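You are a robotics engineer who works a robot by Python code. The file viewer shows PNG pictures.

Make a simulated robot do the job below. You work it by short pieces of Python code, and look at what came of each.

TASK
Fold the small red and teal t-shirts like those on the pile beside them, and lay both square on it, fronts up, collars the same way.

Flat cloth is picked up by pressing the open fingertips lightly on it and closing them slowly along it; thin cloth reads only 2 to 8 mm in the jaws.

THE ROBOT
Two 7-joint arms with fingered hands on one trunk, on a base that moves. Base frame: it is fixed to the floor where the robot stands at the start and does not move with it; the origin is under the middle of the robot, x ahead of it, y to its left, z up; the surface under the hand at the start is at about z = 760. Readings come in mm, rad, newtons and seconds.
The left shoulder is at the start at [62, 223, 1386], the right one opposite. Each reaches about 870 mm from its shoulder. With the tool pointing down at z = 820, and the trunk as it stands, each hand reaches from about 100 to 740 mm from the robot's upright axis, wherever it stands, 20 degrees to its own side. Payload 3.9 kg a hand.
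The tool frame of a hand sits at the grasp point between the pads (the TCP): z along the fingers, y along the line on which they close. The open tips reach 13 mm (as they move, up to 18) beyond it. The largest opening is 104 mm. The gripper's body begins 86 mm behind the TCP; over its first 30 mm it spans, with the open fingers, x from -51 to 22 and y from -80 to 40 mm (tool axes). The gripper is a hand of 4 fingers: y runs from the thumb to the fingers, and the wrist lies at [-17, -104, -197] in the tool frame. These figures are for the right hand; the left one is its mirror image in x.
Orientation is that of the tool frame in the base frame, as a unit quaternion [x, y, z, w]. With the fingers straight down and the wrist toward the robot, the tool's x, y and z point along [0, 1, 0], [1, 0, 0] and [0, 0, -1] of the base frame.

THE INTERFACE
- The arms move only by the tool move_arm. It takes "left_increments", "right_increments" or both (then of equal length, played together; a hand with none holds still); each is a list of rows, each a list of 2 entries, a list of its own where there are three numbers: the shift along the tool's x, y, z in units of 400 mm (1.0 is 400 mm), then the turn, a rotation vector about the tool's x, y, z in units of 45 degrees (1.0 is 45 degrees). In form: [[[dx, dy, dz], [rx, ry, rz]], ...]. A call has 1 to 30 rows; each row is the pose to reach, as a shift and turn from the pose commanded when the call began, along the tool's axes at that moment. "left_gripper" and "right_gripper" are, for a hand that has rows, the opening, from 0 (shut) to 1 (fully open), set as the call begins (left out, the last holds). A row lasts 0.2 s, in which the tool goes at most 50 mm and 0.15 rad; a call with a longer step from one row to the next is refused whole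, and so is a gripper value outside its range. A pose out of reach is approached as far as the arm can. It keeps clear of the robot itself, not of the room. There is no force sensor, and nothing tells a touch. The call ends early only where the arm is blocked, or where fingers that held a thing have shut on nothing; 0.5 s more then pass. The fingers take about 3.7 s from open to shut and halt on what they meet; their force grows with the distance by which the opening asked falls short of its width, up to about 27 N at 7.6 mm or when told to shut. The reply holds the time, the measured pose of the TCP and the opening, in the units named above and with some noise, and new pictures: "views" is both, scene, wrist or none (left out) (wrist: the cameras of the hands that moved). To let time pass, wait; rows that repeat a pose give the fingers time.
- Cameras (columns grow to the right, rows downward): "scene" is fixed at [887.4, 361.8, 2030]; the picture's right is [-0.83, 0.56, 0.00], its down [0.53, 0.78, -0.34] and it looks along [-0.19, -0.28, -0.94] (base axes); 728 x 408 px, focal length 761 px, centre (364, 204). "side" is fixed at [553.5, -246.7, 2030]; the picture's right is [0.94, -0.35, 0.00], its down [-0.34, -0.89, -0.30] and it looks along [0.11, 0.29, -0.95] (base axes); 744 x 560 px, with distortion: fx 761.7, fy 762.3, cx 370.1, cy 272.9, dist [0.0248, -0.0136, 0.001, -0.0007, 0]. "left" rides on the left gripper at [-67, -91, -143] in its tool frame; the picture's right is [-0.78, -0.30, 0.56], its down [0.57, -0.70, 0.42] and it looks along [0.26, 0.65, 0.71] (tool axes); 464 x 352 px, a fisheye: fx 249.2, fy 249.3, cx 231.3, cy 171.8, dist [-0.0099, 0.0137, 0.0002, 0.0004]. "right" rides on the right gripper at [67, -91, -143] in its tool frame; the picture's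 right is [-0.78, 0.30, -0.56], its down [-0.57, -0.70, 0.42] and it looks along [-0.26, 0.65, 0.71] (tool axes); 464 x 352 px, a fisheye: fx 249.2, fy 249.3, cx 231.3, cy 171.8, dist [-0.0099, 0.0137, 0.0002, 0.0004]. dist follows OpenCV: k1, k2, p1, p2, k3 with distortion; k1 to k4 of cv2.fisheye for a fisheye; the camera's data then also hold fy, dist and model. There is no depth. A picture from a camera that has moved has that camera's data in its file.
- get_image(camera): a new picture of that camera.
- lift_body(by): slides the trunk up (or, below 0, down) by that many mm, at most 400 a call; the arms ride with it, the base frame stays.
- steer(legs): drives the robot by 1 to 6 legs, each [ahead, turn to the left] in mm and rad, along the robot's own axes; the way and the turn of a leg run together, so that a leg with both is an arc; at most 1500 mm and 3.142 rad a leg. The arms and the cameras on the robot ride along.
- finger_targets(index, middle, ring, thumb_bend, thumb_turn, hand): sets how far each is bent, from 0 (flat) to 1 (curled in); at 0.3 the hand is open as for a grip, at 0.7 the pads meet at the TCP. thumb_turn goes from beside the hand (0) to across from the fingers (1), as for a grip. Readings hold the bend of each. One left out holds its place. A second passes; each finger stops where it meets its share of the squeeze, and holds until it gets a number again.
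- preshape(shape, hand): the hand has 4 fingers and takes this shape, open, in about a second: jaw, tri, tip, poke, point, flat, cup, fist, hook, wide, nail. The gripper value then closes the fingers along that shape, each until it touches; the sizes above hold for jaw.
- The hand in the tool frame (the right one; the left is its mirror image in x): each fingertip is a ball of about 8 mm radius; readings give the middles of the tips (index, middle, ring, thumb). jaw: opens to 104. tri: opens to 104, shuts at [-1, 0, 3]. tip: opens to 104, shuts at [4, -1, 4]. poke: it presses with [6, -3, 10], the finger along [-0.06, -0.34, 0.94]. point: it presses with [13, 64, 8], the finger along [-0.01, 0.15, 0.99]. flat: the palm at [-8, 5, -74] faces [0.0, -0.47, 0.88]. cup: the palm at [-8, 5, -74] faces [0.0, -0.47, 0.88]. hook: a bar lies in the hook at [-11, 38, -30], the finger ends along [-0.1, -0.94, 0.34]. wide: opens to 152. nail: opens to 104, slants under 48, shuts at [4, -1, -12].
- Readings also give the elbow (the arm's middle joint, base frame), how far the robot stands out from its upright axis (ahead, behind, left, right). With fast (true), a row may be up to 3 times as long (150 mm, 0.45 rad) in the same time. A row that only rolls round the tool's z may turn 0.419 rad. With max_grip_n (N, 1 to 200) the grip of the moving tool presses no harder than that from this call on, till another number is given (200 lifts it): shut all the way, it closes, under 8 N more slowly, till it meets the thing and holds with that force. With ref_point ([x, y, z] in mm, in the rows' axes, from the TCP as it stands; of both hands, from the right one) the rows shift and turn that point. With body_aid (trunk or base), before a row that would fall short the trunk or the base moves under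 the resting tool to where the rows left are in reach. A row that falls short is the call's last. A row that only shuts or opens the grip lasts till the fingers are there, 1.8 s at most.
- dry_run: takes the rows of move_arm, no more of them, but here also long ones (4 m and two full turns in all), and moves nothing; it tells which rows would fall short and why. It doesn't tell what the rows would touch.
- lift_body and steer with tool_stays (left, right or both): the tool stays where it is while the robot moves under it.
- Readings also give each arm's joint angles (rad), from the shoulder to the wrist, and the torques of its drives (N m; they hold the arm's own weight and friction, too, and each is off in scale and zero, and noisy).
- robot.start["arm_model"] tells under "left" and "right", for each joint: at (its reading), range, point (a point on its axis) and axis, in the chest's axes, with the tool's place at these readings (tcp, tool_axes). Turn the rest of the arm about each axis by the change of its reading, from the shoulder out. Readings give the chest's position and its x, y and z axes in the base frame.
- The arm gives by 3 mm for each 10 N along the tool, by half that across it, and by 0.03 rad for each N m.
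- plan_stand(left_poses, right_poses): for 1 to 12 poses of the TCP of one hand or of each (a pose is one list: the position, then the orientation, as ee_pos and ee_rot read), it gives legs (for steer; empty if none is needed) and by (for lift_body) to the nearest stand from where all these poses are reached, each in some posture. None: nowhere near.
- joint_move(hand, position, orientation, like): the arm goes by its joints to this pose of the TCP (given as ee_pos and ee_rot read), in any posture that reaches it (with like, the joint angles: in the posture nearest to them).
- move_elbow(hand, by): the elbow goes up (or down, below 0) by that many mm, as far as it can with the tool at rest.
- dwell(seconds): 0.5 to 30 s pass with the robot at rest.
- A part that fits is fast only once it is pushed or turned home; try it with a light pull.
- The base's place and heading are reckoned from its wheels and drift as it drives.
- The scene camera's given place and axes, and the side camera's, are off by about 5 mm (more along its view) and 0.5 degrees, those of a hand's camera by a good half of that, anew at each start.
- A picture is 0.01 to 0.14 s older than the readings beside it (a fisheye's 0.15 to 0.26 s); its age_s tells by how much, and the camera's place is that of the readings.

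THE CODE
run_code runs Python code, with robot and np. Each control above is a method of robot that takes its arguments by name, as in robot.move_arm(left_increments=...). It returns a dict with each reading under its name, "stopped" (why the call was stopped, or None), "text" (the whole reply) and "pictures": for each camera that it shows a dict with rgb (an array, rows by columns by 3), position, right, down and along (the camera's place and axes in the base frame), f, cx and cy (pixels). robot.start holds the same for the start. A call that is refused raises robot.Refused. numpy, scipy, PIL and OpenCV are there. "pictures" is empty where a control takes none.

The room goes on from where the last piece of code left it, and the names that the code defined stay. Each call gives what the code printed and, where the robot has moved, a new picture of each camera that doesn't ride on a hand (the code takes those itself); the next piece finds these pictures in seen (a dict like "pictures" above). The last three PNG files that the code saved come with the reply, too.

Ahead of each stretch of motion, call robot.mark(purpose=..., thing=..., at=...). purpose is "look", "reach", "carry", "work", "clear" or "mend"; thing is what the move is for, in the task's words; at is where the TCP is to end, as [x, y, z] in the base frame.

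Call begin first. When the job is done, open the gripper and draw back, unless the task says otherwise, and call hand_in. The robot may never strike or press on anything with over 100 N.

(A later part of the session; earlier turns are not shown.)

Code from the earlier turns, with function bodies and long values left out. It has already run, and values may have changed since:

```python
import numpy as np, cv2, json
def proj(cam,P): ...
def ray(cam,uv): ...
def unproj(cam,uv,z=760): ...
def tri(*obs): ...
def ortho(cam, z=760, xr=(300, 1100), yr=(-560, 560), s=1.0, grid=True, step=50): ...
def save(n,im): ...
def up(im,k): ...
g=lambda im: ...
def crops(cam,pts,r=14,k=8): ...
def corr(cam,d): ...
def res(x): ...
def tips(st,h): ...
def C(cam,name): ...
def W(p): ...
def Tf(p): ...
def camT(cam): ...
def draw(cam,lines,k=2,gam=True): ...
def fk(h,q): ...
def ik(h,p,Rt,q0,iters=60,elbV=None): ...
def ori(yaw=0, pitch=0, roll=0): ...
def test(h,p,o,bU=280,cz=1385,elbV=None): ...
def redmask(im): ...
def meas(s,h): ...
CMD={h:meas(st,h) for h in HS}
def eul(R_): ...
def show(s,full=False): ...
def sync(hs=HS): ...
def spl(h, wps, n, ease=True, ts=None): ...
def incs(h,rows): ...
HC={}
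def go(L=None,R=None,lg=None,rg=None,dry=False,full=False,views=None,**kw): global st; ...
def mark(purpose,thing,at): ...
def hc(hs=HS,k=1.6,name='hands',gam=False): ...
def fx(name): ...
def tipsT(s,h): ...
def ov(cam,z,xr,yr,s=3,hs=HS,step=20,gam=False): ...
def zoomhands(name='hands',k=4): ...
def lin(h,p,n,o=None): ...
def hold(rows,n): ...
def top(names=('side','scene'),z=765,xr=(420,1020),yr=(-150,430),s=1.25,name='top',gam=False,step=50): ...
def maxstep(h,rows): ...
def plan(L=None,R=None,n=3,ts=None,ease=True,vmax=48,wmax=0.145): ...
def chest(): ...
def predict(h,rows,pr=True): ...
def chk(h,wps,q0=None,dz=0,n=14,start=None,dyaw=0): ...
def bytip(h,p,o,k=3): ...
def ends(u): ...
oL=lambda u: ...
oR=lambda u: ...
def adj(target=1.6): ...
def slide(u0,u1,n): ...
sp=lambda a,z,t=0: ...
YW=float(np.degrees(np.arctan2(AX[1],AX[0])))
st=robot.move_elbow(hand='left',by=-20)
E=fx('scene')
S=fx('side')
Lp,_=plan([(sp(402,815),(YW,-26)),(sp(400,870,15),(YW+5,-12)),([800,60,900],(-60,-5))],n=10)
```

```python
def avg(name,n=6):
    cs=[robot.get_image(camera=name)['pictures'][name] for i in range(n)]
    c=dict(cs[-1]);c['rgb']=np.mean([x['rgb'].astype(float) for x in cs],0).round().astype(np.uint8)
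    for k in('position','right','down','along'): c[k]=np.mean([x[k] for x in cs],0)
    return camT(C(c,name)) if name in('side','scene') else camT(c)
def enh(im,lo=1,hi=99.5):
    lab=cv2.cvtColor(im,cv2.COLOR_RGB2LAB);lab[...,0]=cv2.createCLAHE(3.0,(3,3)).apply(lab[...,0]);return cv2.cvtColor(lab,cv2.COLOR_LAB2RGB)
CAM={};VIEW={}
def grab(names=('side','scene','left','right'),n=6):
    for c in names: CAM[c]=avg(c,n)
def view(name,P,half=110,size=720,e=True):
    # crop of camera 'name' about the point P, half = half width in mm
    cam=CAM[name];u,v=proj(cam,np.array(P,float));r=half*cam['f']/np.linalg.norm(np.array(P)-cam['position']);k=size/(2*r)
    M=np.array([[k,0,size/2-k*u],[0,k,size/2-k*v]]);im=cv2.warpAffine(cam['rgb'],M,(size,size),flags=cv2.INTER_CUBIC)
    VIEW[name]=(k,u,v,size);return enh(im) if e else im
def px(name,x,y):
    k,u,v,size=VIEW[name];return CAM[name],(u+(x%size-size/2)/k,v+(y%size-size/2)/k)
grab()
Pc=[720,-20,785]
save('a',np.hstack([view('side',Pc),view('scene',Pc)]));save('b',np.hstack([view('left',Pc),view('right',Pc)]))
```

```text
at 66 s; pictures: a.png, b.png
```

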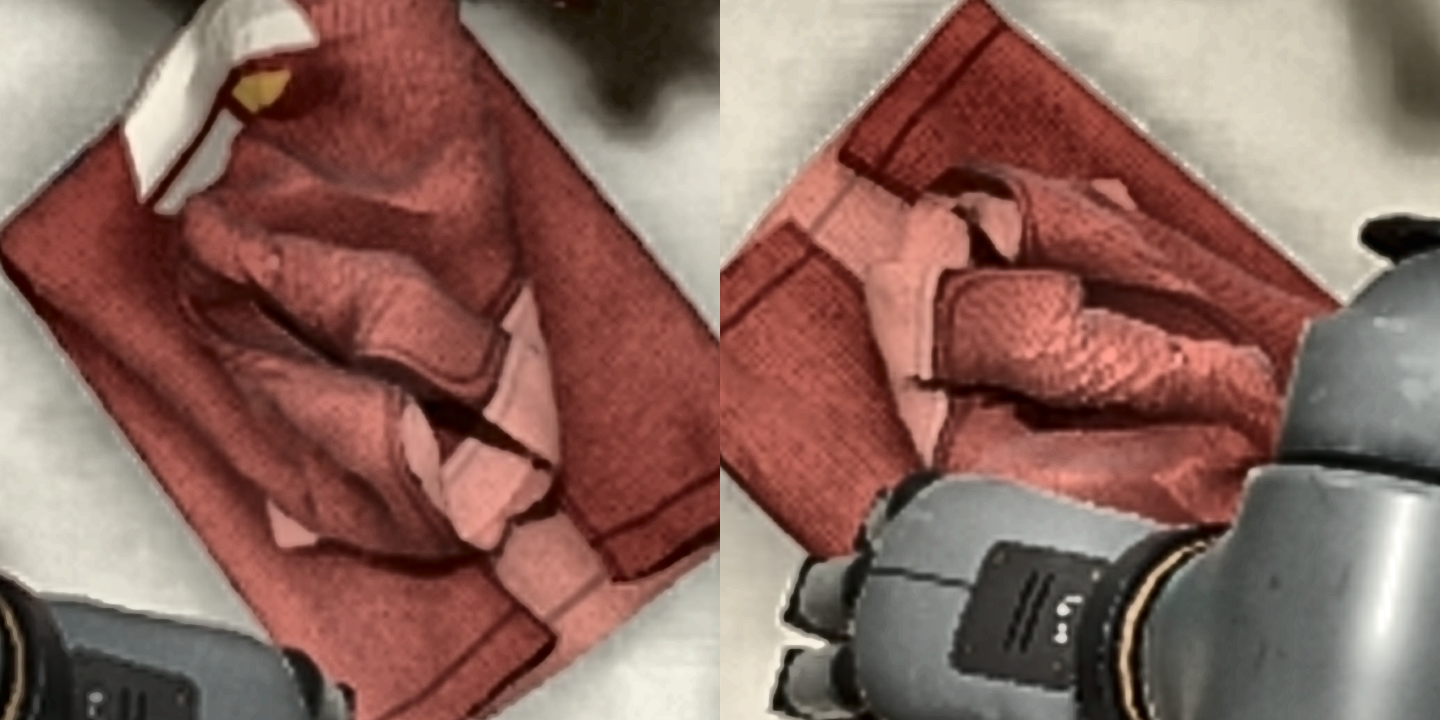

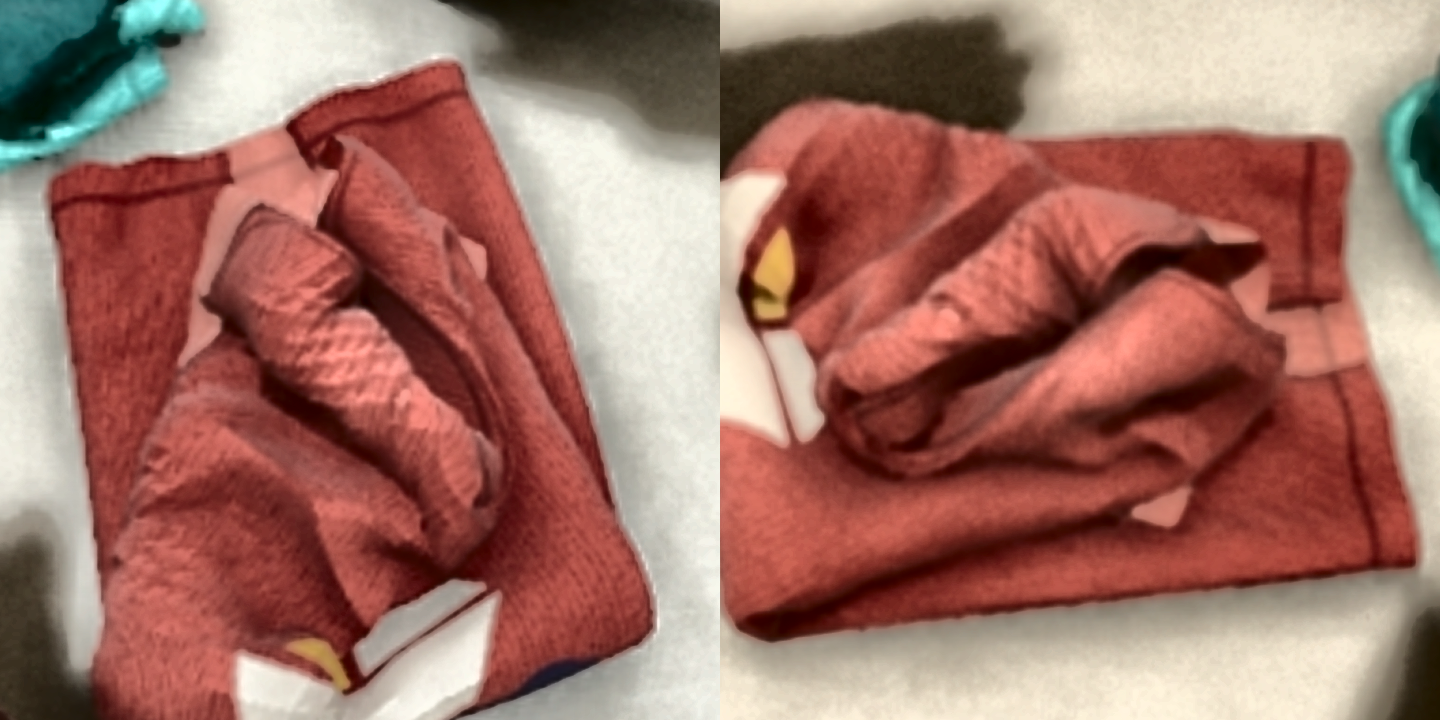

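```python
def T3(**k):
    p,e=tri(*[px(n,*v) for n,v in k.items()]);return p,np.round(e,1)
for nm,k in dict(F1=dict(side=(355,362),scene=(1082,283),left=(358,280),right=(1095,298)),F2=dict(side=(485,390),scene=(945,275),left=(262,207),right=(1205,230)),
  F3=dict(side=(508,335),scene=(935,380),left=(205,295)),N1=dict(side=(400,392),scene=(1010,262),right=(1175,270)),N2=dict(side=(470,548),scene=(935,190),left=(335,140),right=(1285,350)),
  cuff=dict(side=(280,545),scene=(1115,180),right=(1172,525),left=(480,245)),neckF=dict(side=(185,260),left=(495,500),right=(830,400)),hemN=dict(left=(462,62),right=(1420,565),scene=(985,0)),
  yel=dict(side=(262,90),left=(320,660),right=(775,275))).items():
    print(nm,*T3(**k))
```

```text
F1 [713.073 -25.909 826.105] [3.7 3.2 2.5 4.7]
F2 [740.343 -53.64  825.581] [1.7 3.6 1.7 4.1]
F3 [760.616 -38.947 806.259] [1.2 0.6 1.7]
N1 [721.448 -44.152 830.373] [3.3 3.1 3. ]
N2 [719.093 -86.107 799.806] [3.7 1.5 3.7 6.3]
cuff [673.624 -55.629 775.644] [2.2 3.  5.1 2.6]
neckF [685.577  35.003 815.654] [9.7 1.3 9.9]
hemN [ 664.342 -130.071  774.754] [1.  1.3 0.9]
yel [732.476  69.537 802.313] [3.6 2.3 5. ]
at 66 s; pictures: none, as the robot has not moved
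```

```python
def tuck(h,V):
    c,A=chest();q,e,er,P=ik(h,A.T@(CMD[h][0]-c),A.T@CMD[h][1],st[h+'_joint angles'],elbV=V,iters=200);E=P[3]@A.T+c
    print('tuck',h,E.round(),'dz',round(E[2]-st[h+'_elbow'][2]));return q
q=tuck('left',270);chk('left',[([810,180,900],(-60,-5))],q0=q)
wp=[([690,-40,880],(10,-5)),([733,-14,820],(28,-5)),([810,-95,800],(8,-30)),([720,-50,850],(20,0)),([680,-110,800],(8,25))]
chk('right',wp)
q=tuck('right',-280);chk('right',wp,q0=q)
```

```text
tuck left [ 447.  271. 1064.] dz -68
left [810, 180, 900] (-60, -5) err 0/0 0.00 q [ 0.24  0.39 -0.28  1.7   0.8  -1.36 -0.67] elb [ 436.  323. 1074.] wr [ 781.  264. 1105.]
right [690, -40, 880] (10, -5) err 0/0 0.00 q [ 0.15  0.56 -1.03  2.02 -0.06 -1.28  1.03] elb [ 405. -354. 1078.] wr [ 607.  -72. 1085.]
right [733, -14, 820] (28, -5) err 0/0 0.00 q [ 0.32  0.53 -1.1   1.73  0.14 -0.97  0.78] elb [ 453. -340. 1086.] wr [ 664.  -70. 1025.]
right [810, -95, 800] (8, -30) err 0/0 0.00 q [ 0.61  0.4  -0.94  1.24  0.66 -1.25  0.69] elb [ 534. -291. 1116.] wr [ 820. -111. 1022.]
right [720, -50, 850] (20, 0) err 0/0 0.00 q [ 0.19  0.64 -1.05  1.91 -0.04 -0.99  0.95] elb [ 416. -373. 1091.] wr [ 628. -102. 1047.]
right [680, -110, 800] (8, 25) err 0/0 0.00 q [-0.29  0.56 -0.8   1.64 -1.3  -0.54  1.81] elb [ 275. -358. 1080.] wr [ 506. -151.  934.]
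tuck right [ 249. -281. 1059.] dz -6
right [690, -40, 880] (10, -5) err 0/0 0.00 q [-0.    0.4  -0.88  1.99 -0.16 -1.28  0.82] elb [ 360. -313. 1054.] wr [ 607.  -72. 1085.]
right [733, -14, 820] (28, -5) err 0/0 0.00 q [ 0.18  0.4  -0.93  1.71  0.08 -1.01  0.58] elb [ 416. -311. 1062.] wr [ 664.  -70. 1025.]
right [810, -95, 800] (8, -30) err 0/0 0.00 q [ 0.52  0.27 -0.74  1.2   0.49 -1.32  0.57] elb [ 514. -265. 1095.] wr [ 820. -111. 1022.]
right [720, -50, 850] (20, 0) err 0/0 0.00 q [ 0.04  0.49 -0.88  1.89 -0.08 -1.01  0.72] elb [ 374. -338. 1065.] wr [ 628. -102. 1047.]
right [680, -110, 800] (8, 25) err 0/0 0.00 q [-0.52  0.2  -0.45  1.62 -1.6  -0.19  1.69] elb [ 213. -263. 1070.] wr [ 506. -151.  934.]
at 66 s; pictures: none, as the robot has not moved
```

```python
mark('mend','red t-shirt',[733,-14,845])
st=robot.move_elbow(hand='left',by=-66);st=robot.move_elbow(hand='right',by=-10);show(st)
Lp,Rp=plan([([812,180,900],(-60,-5))],[([680,-55,880],(0,-5)),([733,-14,850],(28,-5))],n=8)
o=predict('left',Lp);o2=predict('right',Rp)
if min(x[3][3][1] for x in o2)>-350 and max(x[3][3][1] for x in o)<365:
    go(Lp,Rp,rg=0.38,lg=0.45)
    grab(n=4)
    Pc=[720,-20,800]
    save('a',np.hstack([view('side',Pc),view('scene',Pc)]));save('b',np.hstack([view('left',Pc),view('right',Pc)]))
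```

```text
t 68.2 stopped None chest z 1329.4
left [798.8  60.2 898.8] [-60.2  -5.1   0.3] d [-1.2  0.2 -1.2] open 58.7 elb [ 455.  291. 1071.] bend [0.47, 0.48, 0.48, 0.47, 1.0]
right [ 598.6 -109.6  874.7] [-35.3  -8.    0.1] d [-1.4  0.4 -0.3] open 62.5 elb [ 263. -302. 1060.] bend [0.46, 0.46, 0.46, 0.46, 1.0]
left 10 rows; max err 0.0 0.00 outer elbow [ 441.  344. 1085.] outer wrist [ 783.  264. 1105.] end q [ 0.26  0.48 -0.35  1.7   0.87 -1.3  -0.62]
right 10 rows; max err 0.0 0.00 outer elbow [ 410. -328. 1067.] outer wrist [ 532.  -79. 1085.] end q [ 0.23  0.47 -0.97  1.81  0.13 -1.07  0.64]
t 70.5 stopped None chest z 1329.7
left [811.4 179.8 898.6] [-60.2  -5.1   0.2] d [-0.6 -0.2 -1.4] open 46.5 elb [ 441.  345. 1086.] bend [0.52, 0.52, 0.52, 0.52, 1.0]
right [732.1 -14.6 848.9] [28.1 -5.   0.1] d [-0.9 -0.6 -1.1] open 39.7 elb [ 429. -327. 1072.] bend [0.55, 0.55, 0.54, 0.55, 1.0]
at 71 s; pictures: scene, side, a.png, b.png
```

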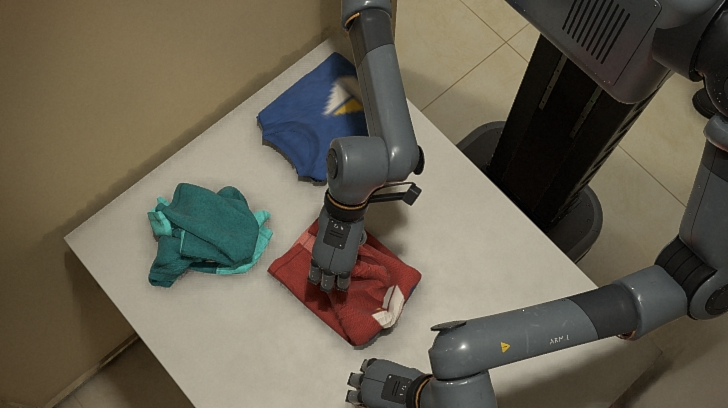

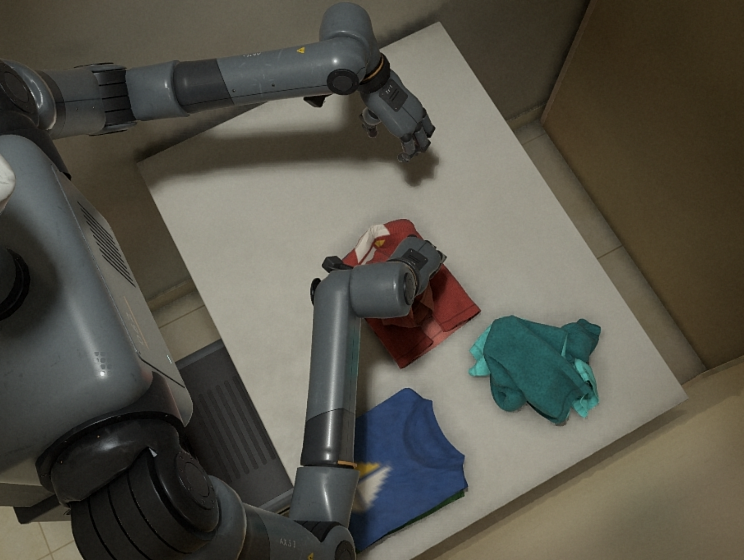

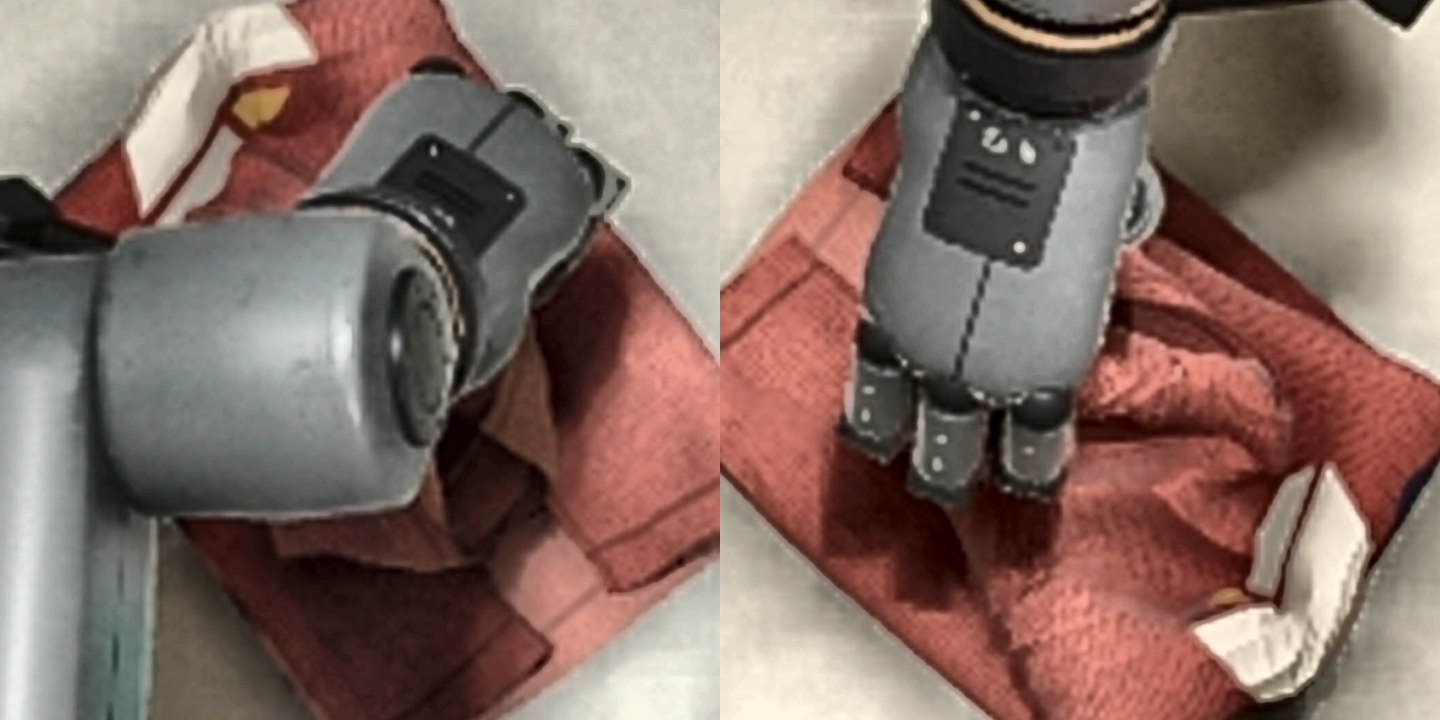

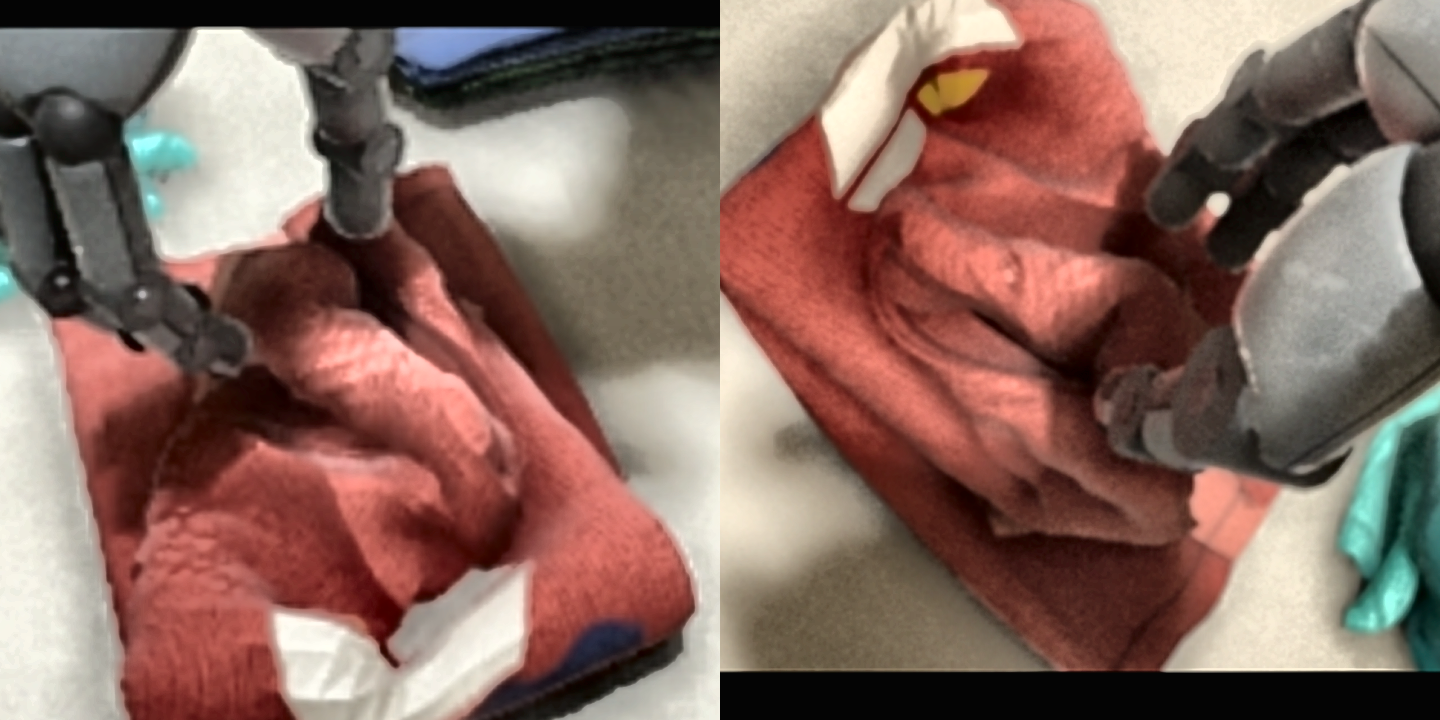

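```python
mark('mend','red t-shirt',[738,-22,812])
_,Rp=plan(R=[([729,-21,832],(18,-10)),([732,-23,812],(15,-10))],n=5)
go(R=Rp)
grab(('left','right'),n=3);save('a',np.hstack([view('left',Pc),view('right',Pc)]))
go(R=hold(lin('right',[740,-22,812],5),2),rg=0,full=True)
grab(('left','right'),n=3);save('b',np.hstack([view('left',Pc),view('right',Pc)]))
```

```text
t 71.9 stopped None chest z 1329.7
left [811.6 179.4 898.6] [-60.2  -5.2   0. ] d [-0.4 -0.6 -1.4] open 46.5 elb [ 441.  345. 1086.] bend [0.52, 0.52, 0.52, 0.52, 1.0]
right [731.1 -23.6 811.1] [ 15.3 -10.1   0. ] d [-0.9 -0.6 -0.9] open 39.7 elb [ 423. -301. 1061.] bend [0.55, 0.55, 0.54, 0.55, 1.0]
t 73.8 stopped None chest z 1329.7
left [811.5 179.4 898.7] [-60.2  -5.2   0. ] d [-0.5 -0.6 -1.3] open 46.5 elb [ 441.  345. 1086.] bend [0.52, 0.52, 0.52, 0.52, 1.0]
   tips [[-10.4, 31.3, 4.3], [10.9, 30.9, 4.6], [31.7, 32.2, -0.3], [-0.3, -32.4, 3.7]] tq [12.66, 3.93, 5.08, 6.98, -0.41, 0.52, 0.01] q [0.26, 0.487, -0.358, 1.703, 0.867, -1.292, -0.616]
right [739.4 -22.6 811.2] [ 14.8 -10.    0.1] d [-0.6 -0.6 -0.8] open 0.0 elb [ 429. -297. 1061.] bend [0.68, 0.7, 0.72, 0.7, 1.0]
   tips [[7.3, 8.5, 4.6], [-11.1, 7.4, 4.8], [-29.3, 0.2, -0.1], [0.1, -10.6, 4.1]] tq [7.05, -1.31, 5.64, 7.9, -1.25, 0.56, -0.05] q [0.223, 0.356, -0.937, 1.639, 0.052, -1.133, 0.801]
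at 75 s; pictures: scene, side, a.png, b.png
```

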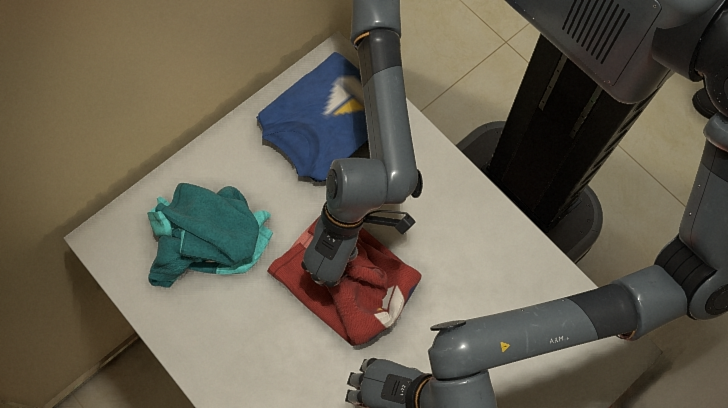

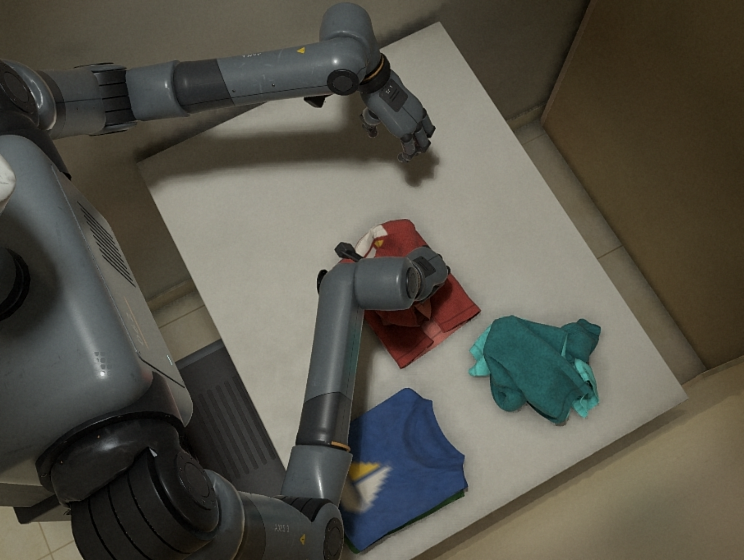

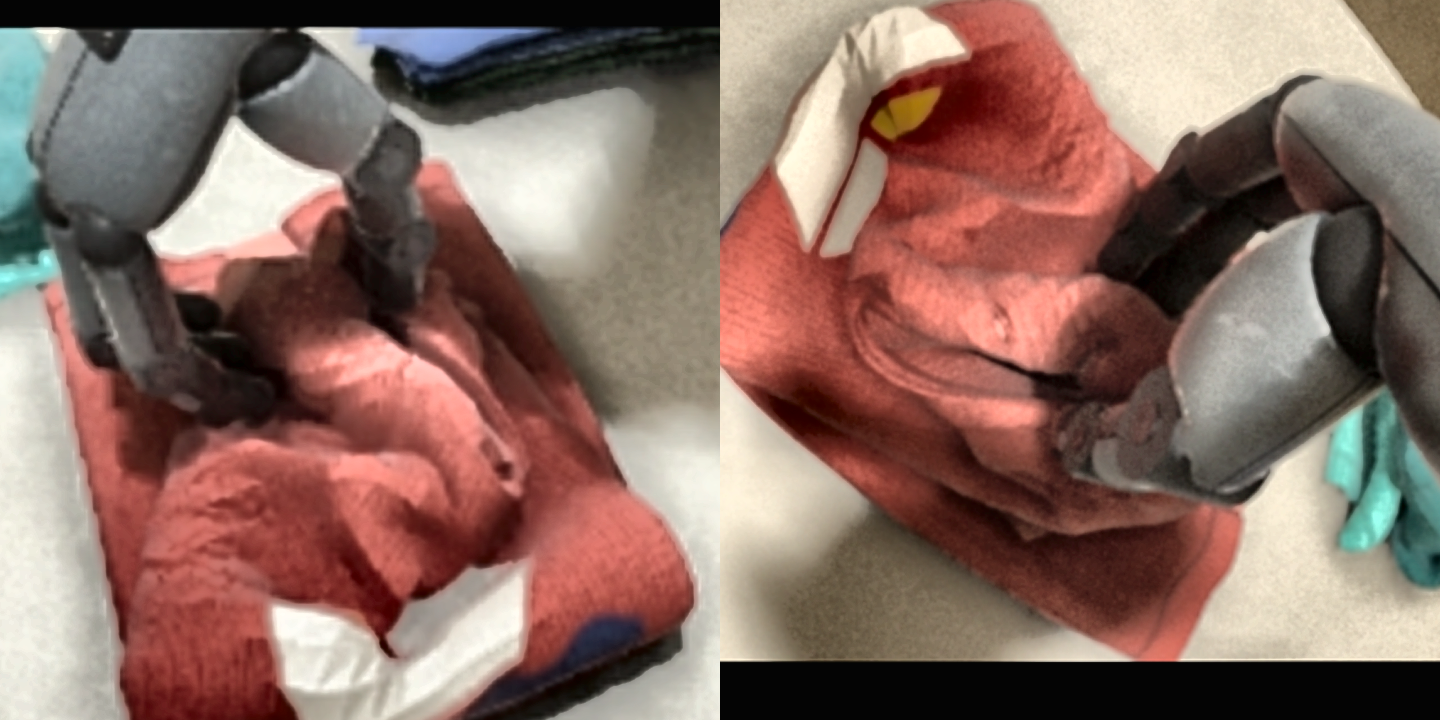

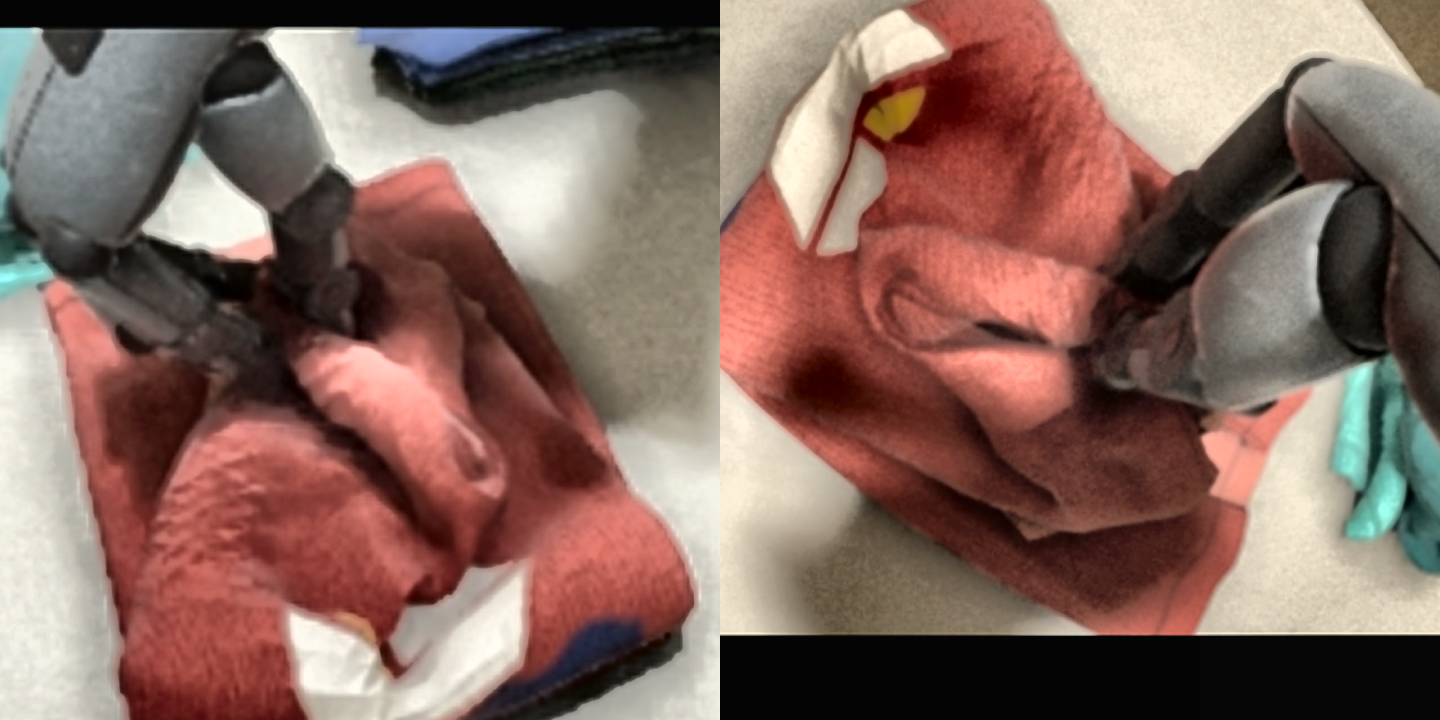

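```python
mark('mend','red t-shirt',[790,-100,805])
_,Rp=plan(R=[([750,-45,826],(13,-12)),([765,-85,818],(10,-15))],n=6)
go(R=Rp)
Pc=[735,-30,795]
grab(n=3);save('a',np.hstack([view('side',Pc,130),view('scene',Pc,130)]));save('b',np.hstack([view('left',Pc,130),view('right',Pc,130)]))
```

```text
t 76.4 stopped None chest z 1329.7
left [811.5 179.4 898.6] [-60.2  -5.2   0. ] d [-0.5 -0.6 -1.4] open 46.5 elb [ 441.  345. 1086.] bend [0.52, 0.52, 0.52, 0.52, 1.0]
right [764.4 -85.3 817.3] [  9.9 -15.    0.1] d [-0.6 -0.3 -0.7] open 0.0 elb [ 439. -317. 1071.] bend [0.69, 0.69, 0.72, 0.7, 1.0]
at 77 s; pictures: scene, side, a.png, b.png
```

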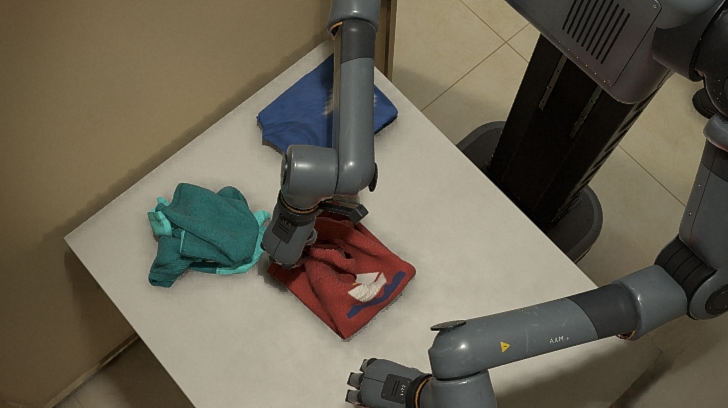

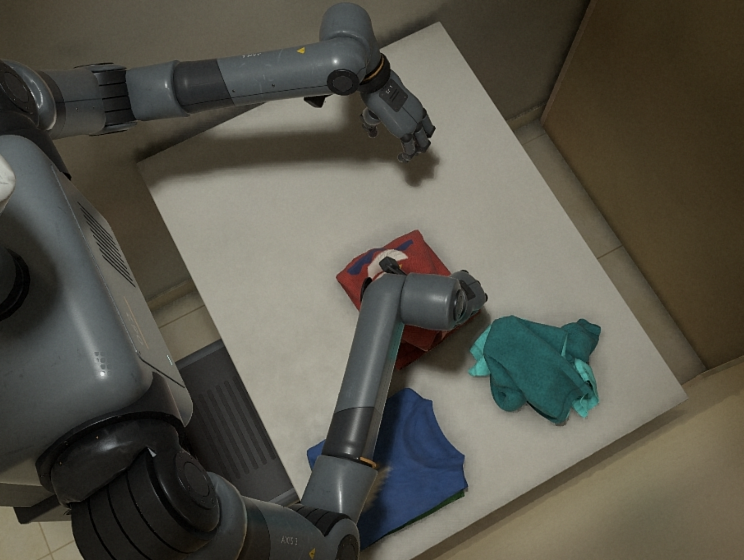

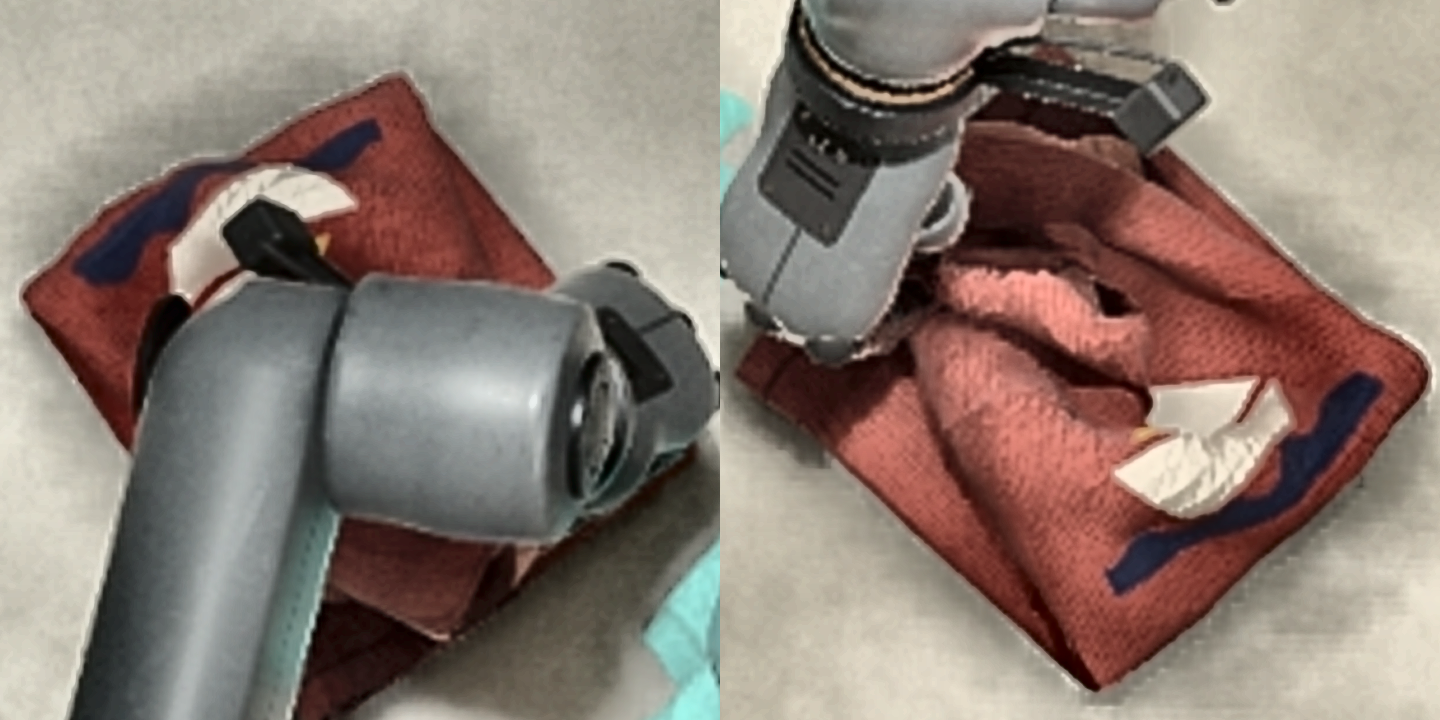

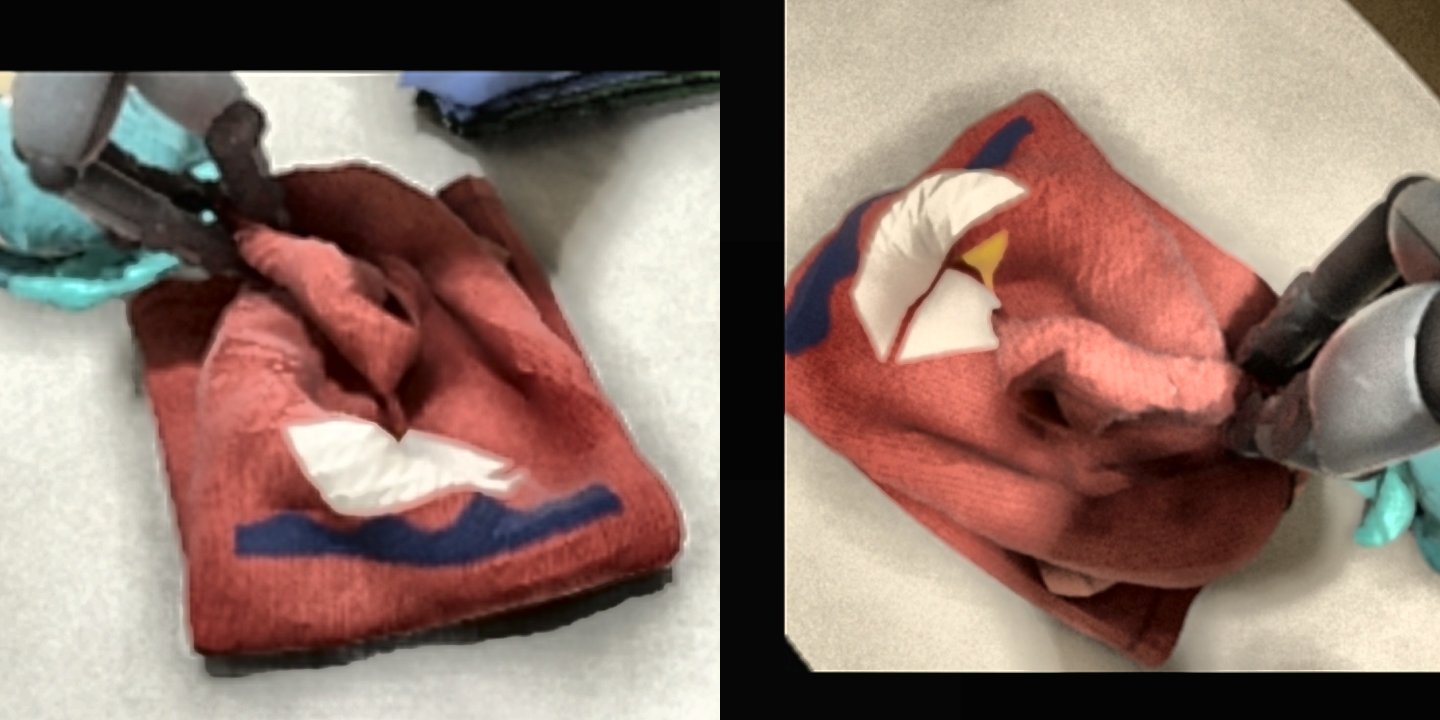

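```python
mark('mend','red t-shirt',[700,-150,900])
go(R=hold(lin('right',[765,-88,816],3),2),rg=0.45)
grab(('left','right'),n=2);save('a',np.hstack([view('left',Pc,130),view('right',Pc,130)]))
_,Rp=plan(R=[([762,-92,860],(5,-12)),([650,-120,885],(-35,-5))],n=8)
o=predict('right',Rp);go(R=Rp)
Pc=[740,-45,790]
grab(n=4);save('b',np.hstack([view('side',Pc,120),view('scene',Pc,120)]));save('c',np.hstack([view('left',Pc,120),view('right',Pc,120)]))
```

```text
t 77.9 stopped None chest z 1329.7
left [811.5 179.4 898.7] [-60.2  -5.2   0. ] d [-0.5 -0.6 -1.3] open 46.5 elb [ 441.  345. 1086.] bend [0.52, 0.52, 0.52, 0.52, 1.0]
right [764.4 -88.  815. ] [ 10.  -14.9   0.1] d [-0.6 -0.  -1. ] open 47.1 elb [ 438. -318. 1071.] bend [0.52, 0.52, 0.52, 0.53, 1.0]
right 9 rows; max err 0.0 0.00 outer elbow [ 416. -326. 1068.] outer wrist [ 705. -114. 1071.] end q [-0.18  0.36 -0.84  2.06 -0.45 -1.6   1.44]
t 80.2 stopped None chest z 1329.5
left [811.5 179.4 898.8] [-60.2  -5.2   0. ] d [-0.5 -0.6 -1.2] open 46.5 elb [ 441.  345. 1086.] bend [0.52, 0.52, 0.52, 0.52, 1.0]
right [ 649.2 -120.6  884.2] [-35.2  -4.9   0.1] d [-0.8 -0.6 -0.8] open 47.3 elb [ 307. -309. 1054.] bend [0.52, 0.52, 0.52, 0.52, 1.0]
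at 80 s; pictures: scene, side, a.png, b.png, c.png
```

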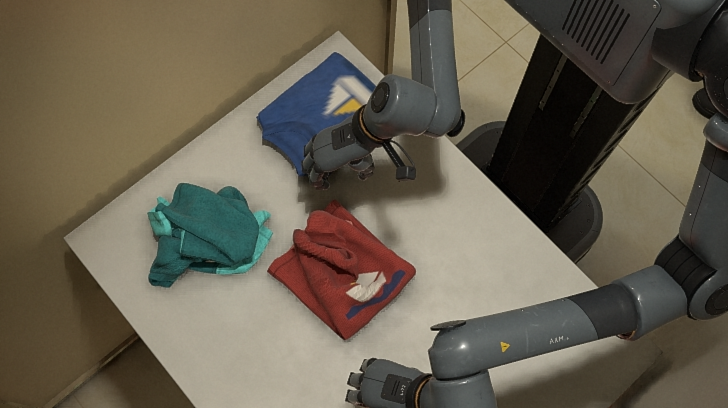

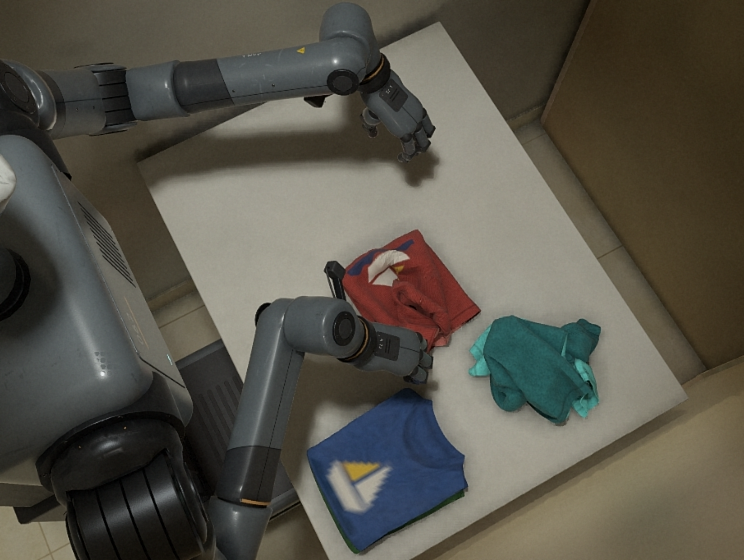

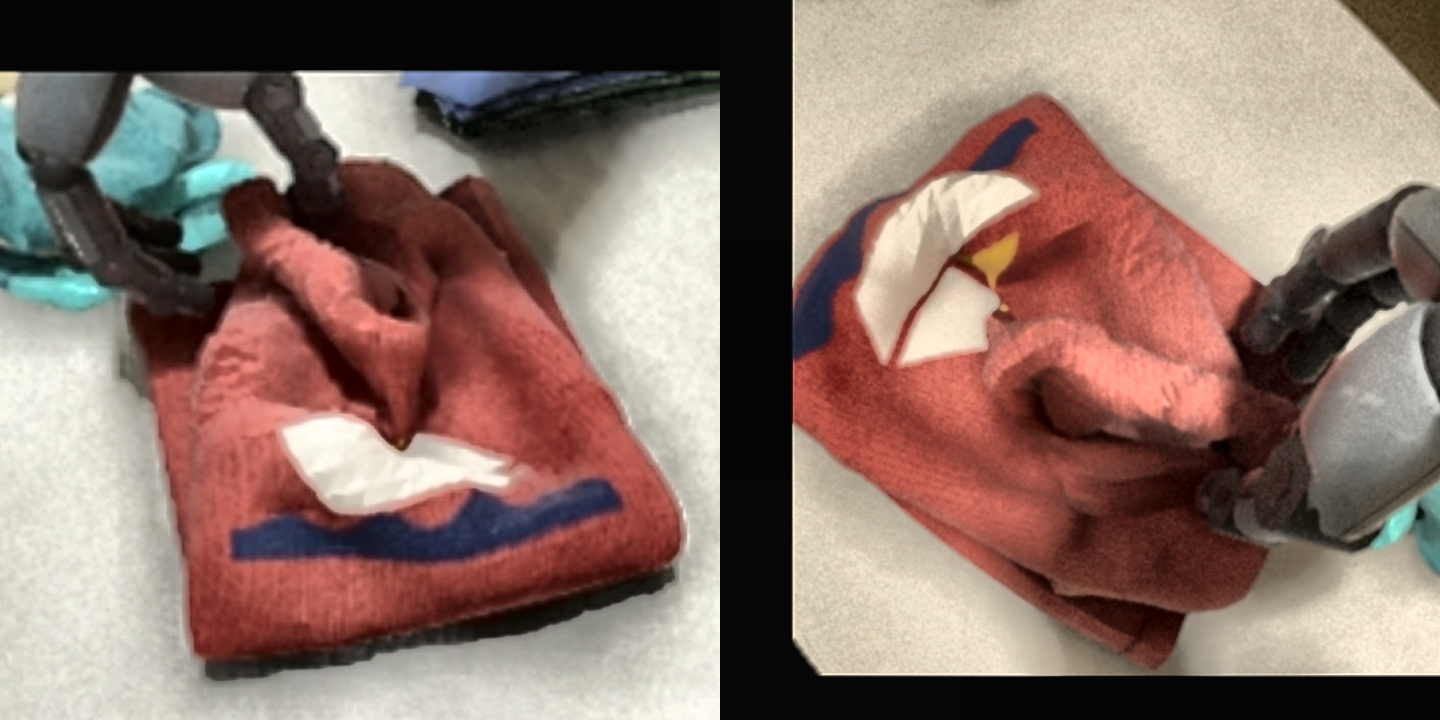

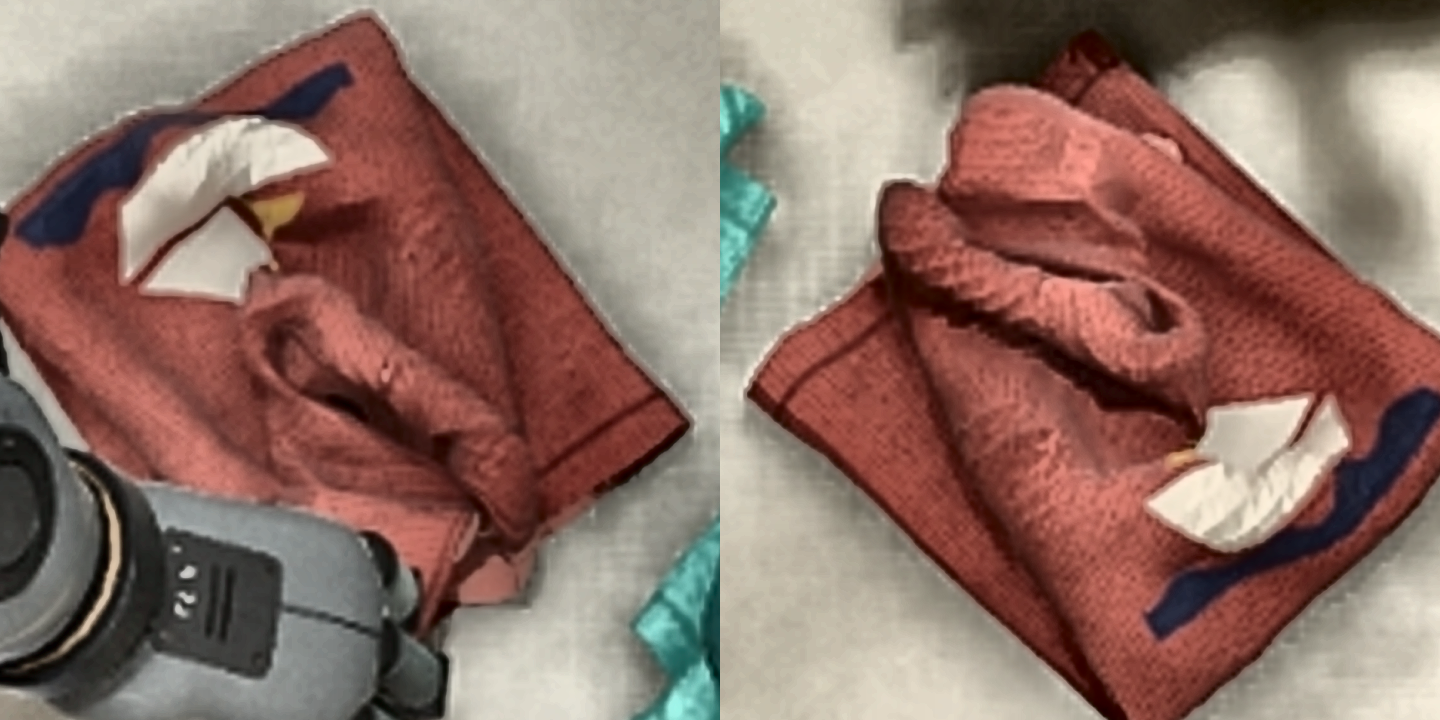

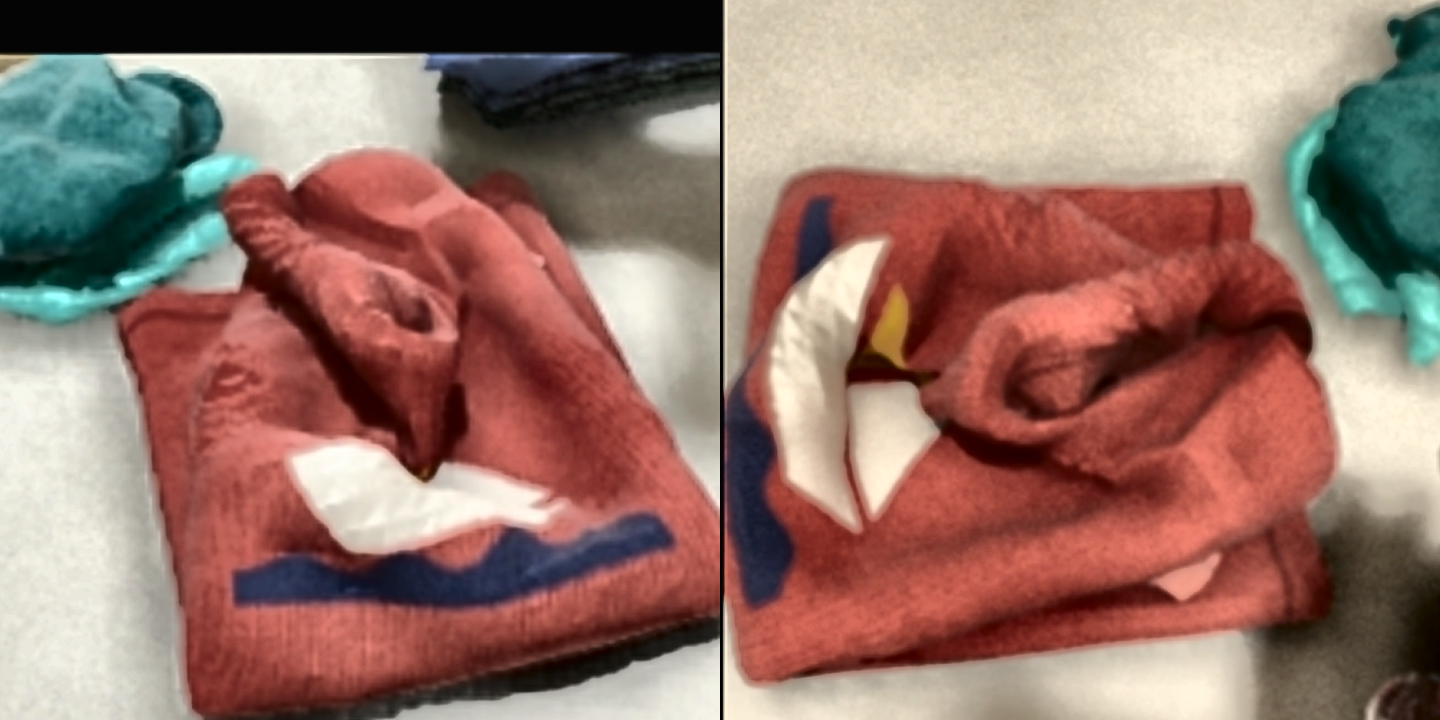

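```python
for nm,k in dict(Ftip=dict(side=(520,545),scene=(895,190),left=(250,182),right=(1305,320)),Ftop=dict(side=(505,450),scene=(905,265),right=(1245,250),left=(232,215)),
  Ncorner=dict(scene=(975,95),left=(375,152),right=(1330,470)),Ninner=dict(side=(475,515),scene=(940,185),left=(295,195),right=(1295,340)),
  neck=dict(side=(270,320),scene=(1185,325),left=(425,330),right=(995,395)),waveF=dict(side=(350,72),scene=(1158,625),left=(237,587),right=(820,200)),
  Nside=dict(scene=(1085,150),left=(445,205),right=(1215,470))).items():
    print(nm,*T3(**k))
top(z=790,xr=(600,880),yr=(-190,110),s=2.4,gam=True,step=20)
```

```text
Ftip [ 754.268 -124.451  809.035] [3.8 3.3 7.5 5.8]
Ftop [766.079 -97.858 820.132] [5.3 2.2 4.5 1.7]
Ncorner [ 708.5   -133.038  799.829] [3.3 7.  8.8]
Ninner [ 742.828 -113.432  811.628] [1.2 4.4 3.9 0.8]
neck [714.38  -22.396 819.209] [3.3 3.7 2.2 4.5]
waveF [781.977  43.888 807.632] [3.5 1.9 1.5 4.4]
Nside [696.889 -88.652 809.577] [5.7 1.4 4.7]
at 80 s; pictures: top.png
```

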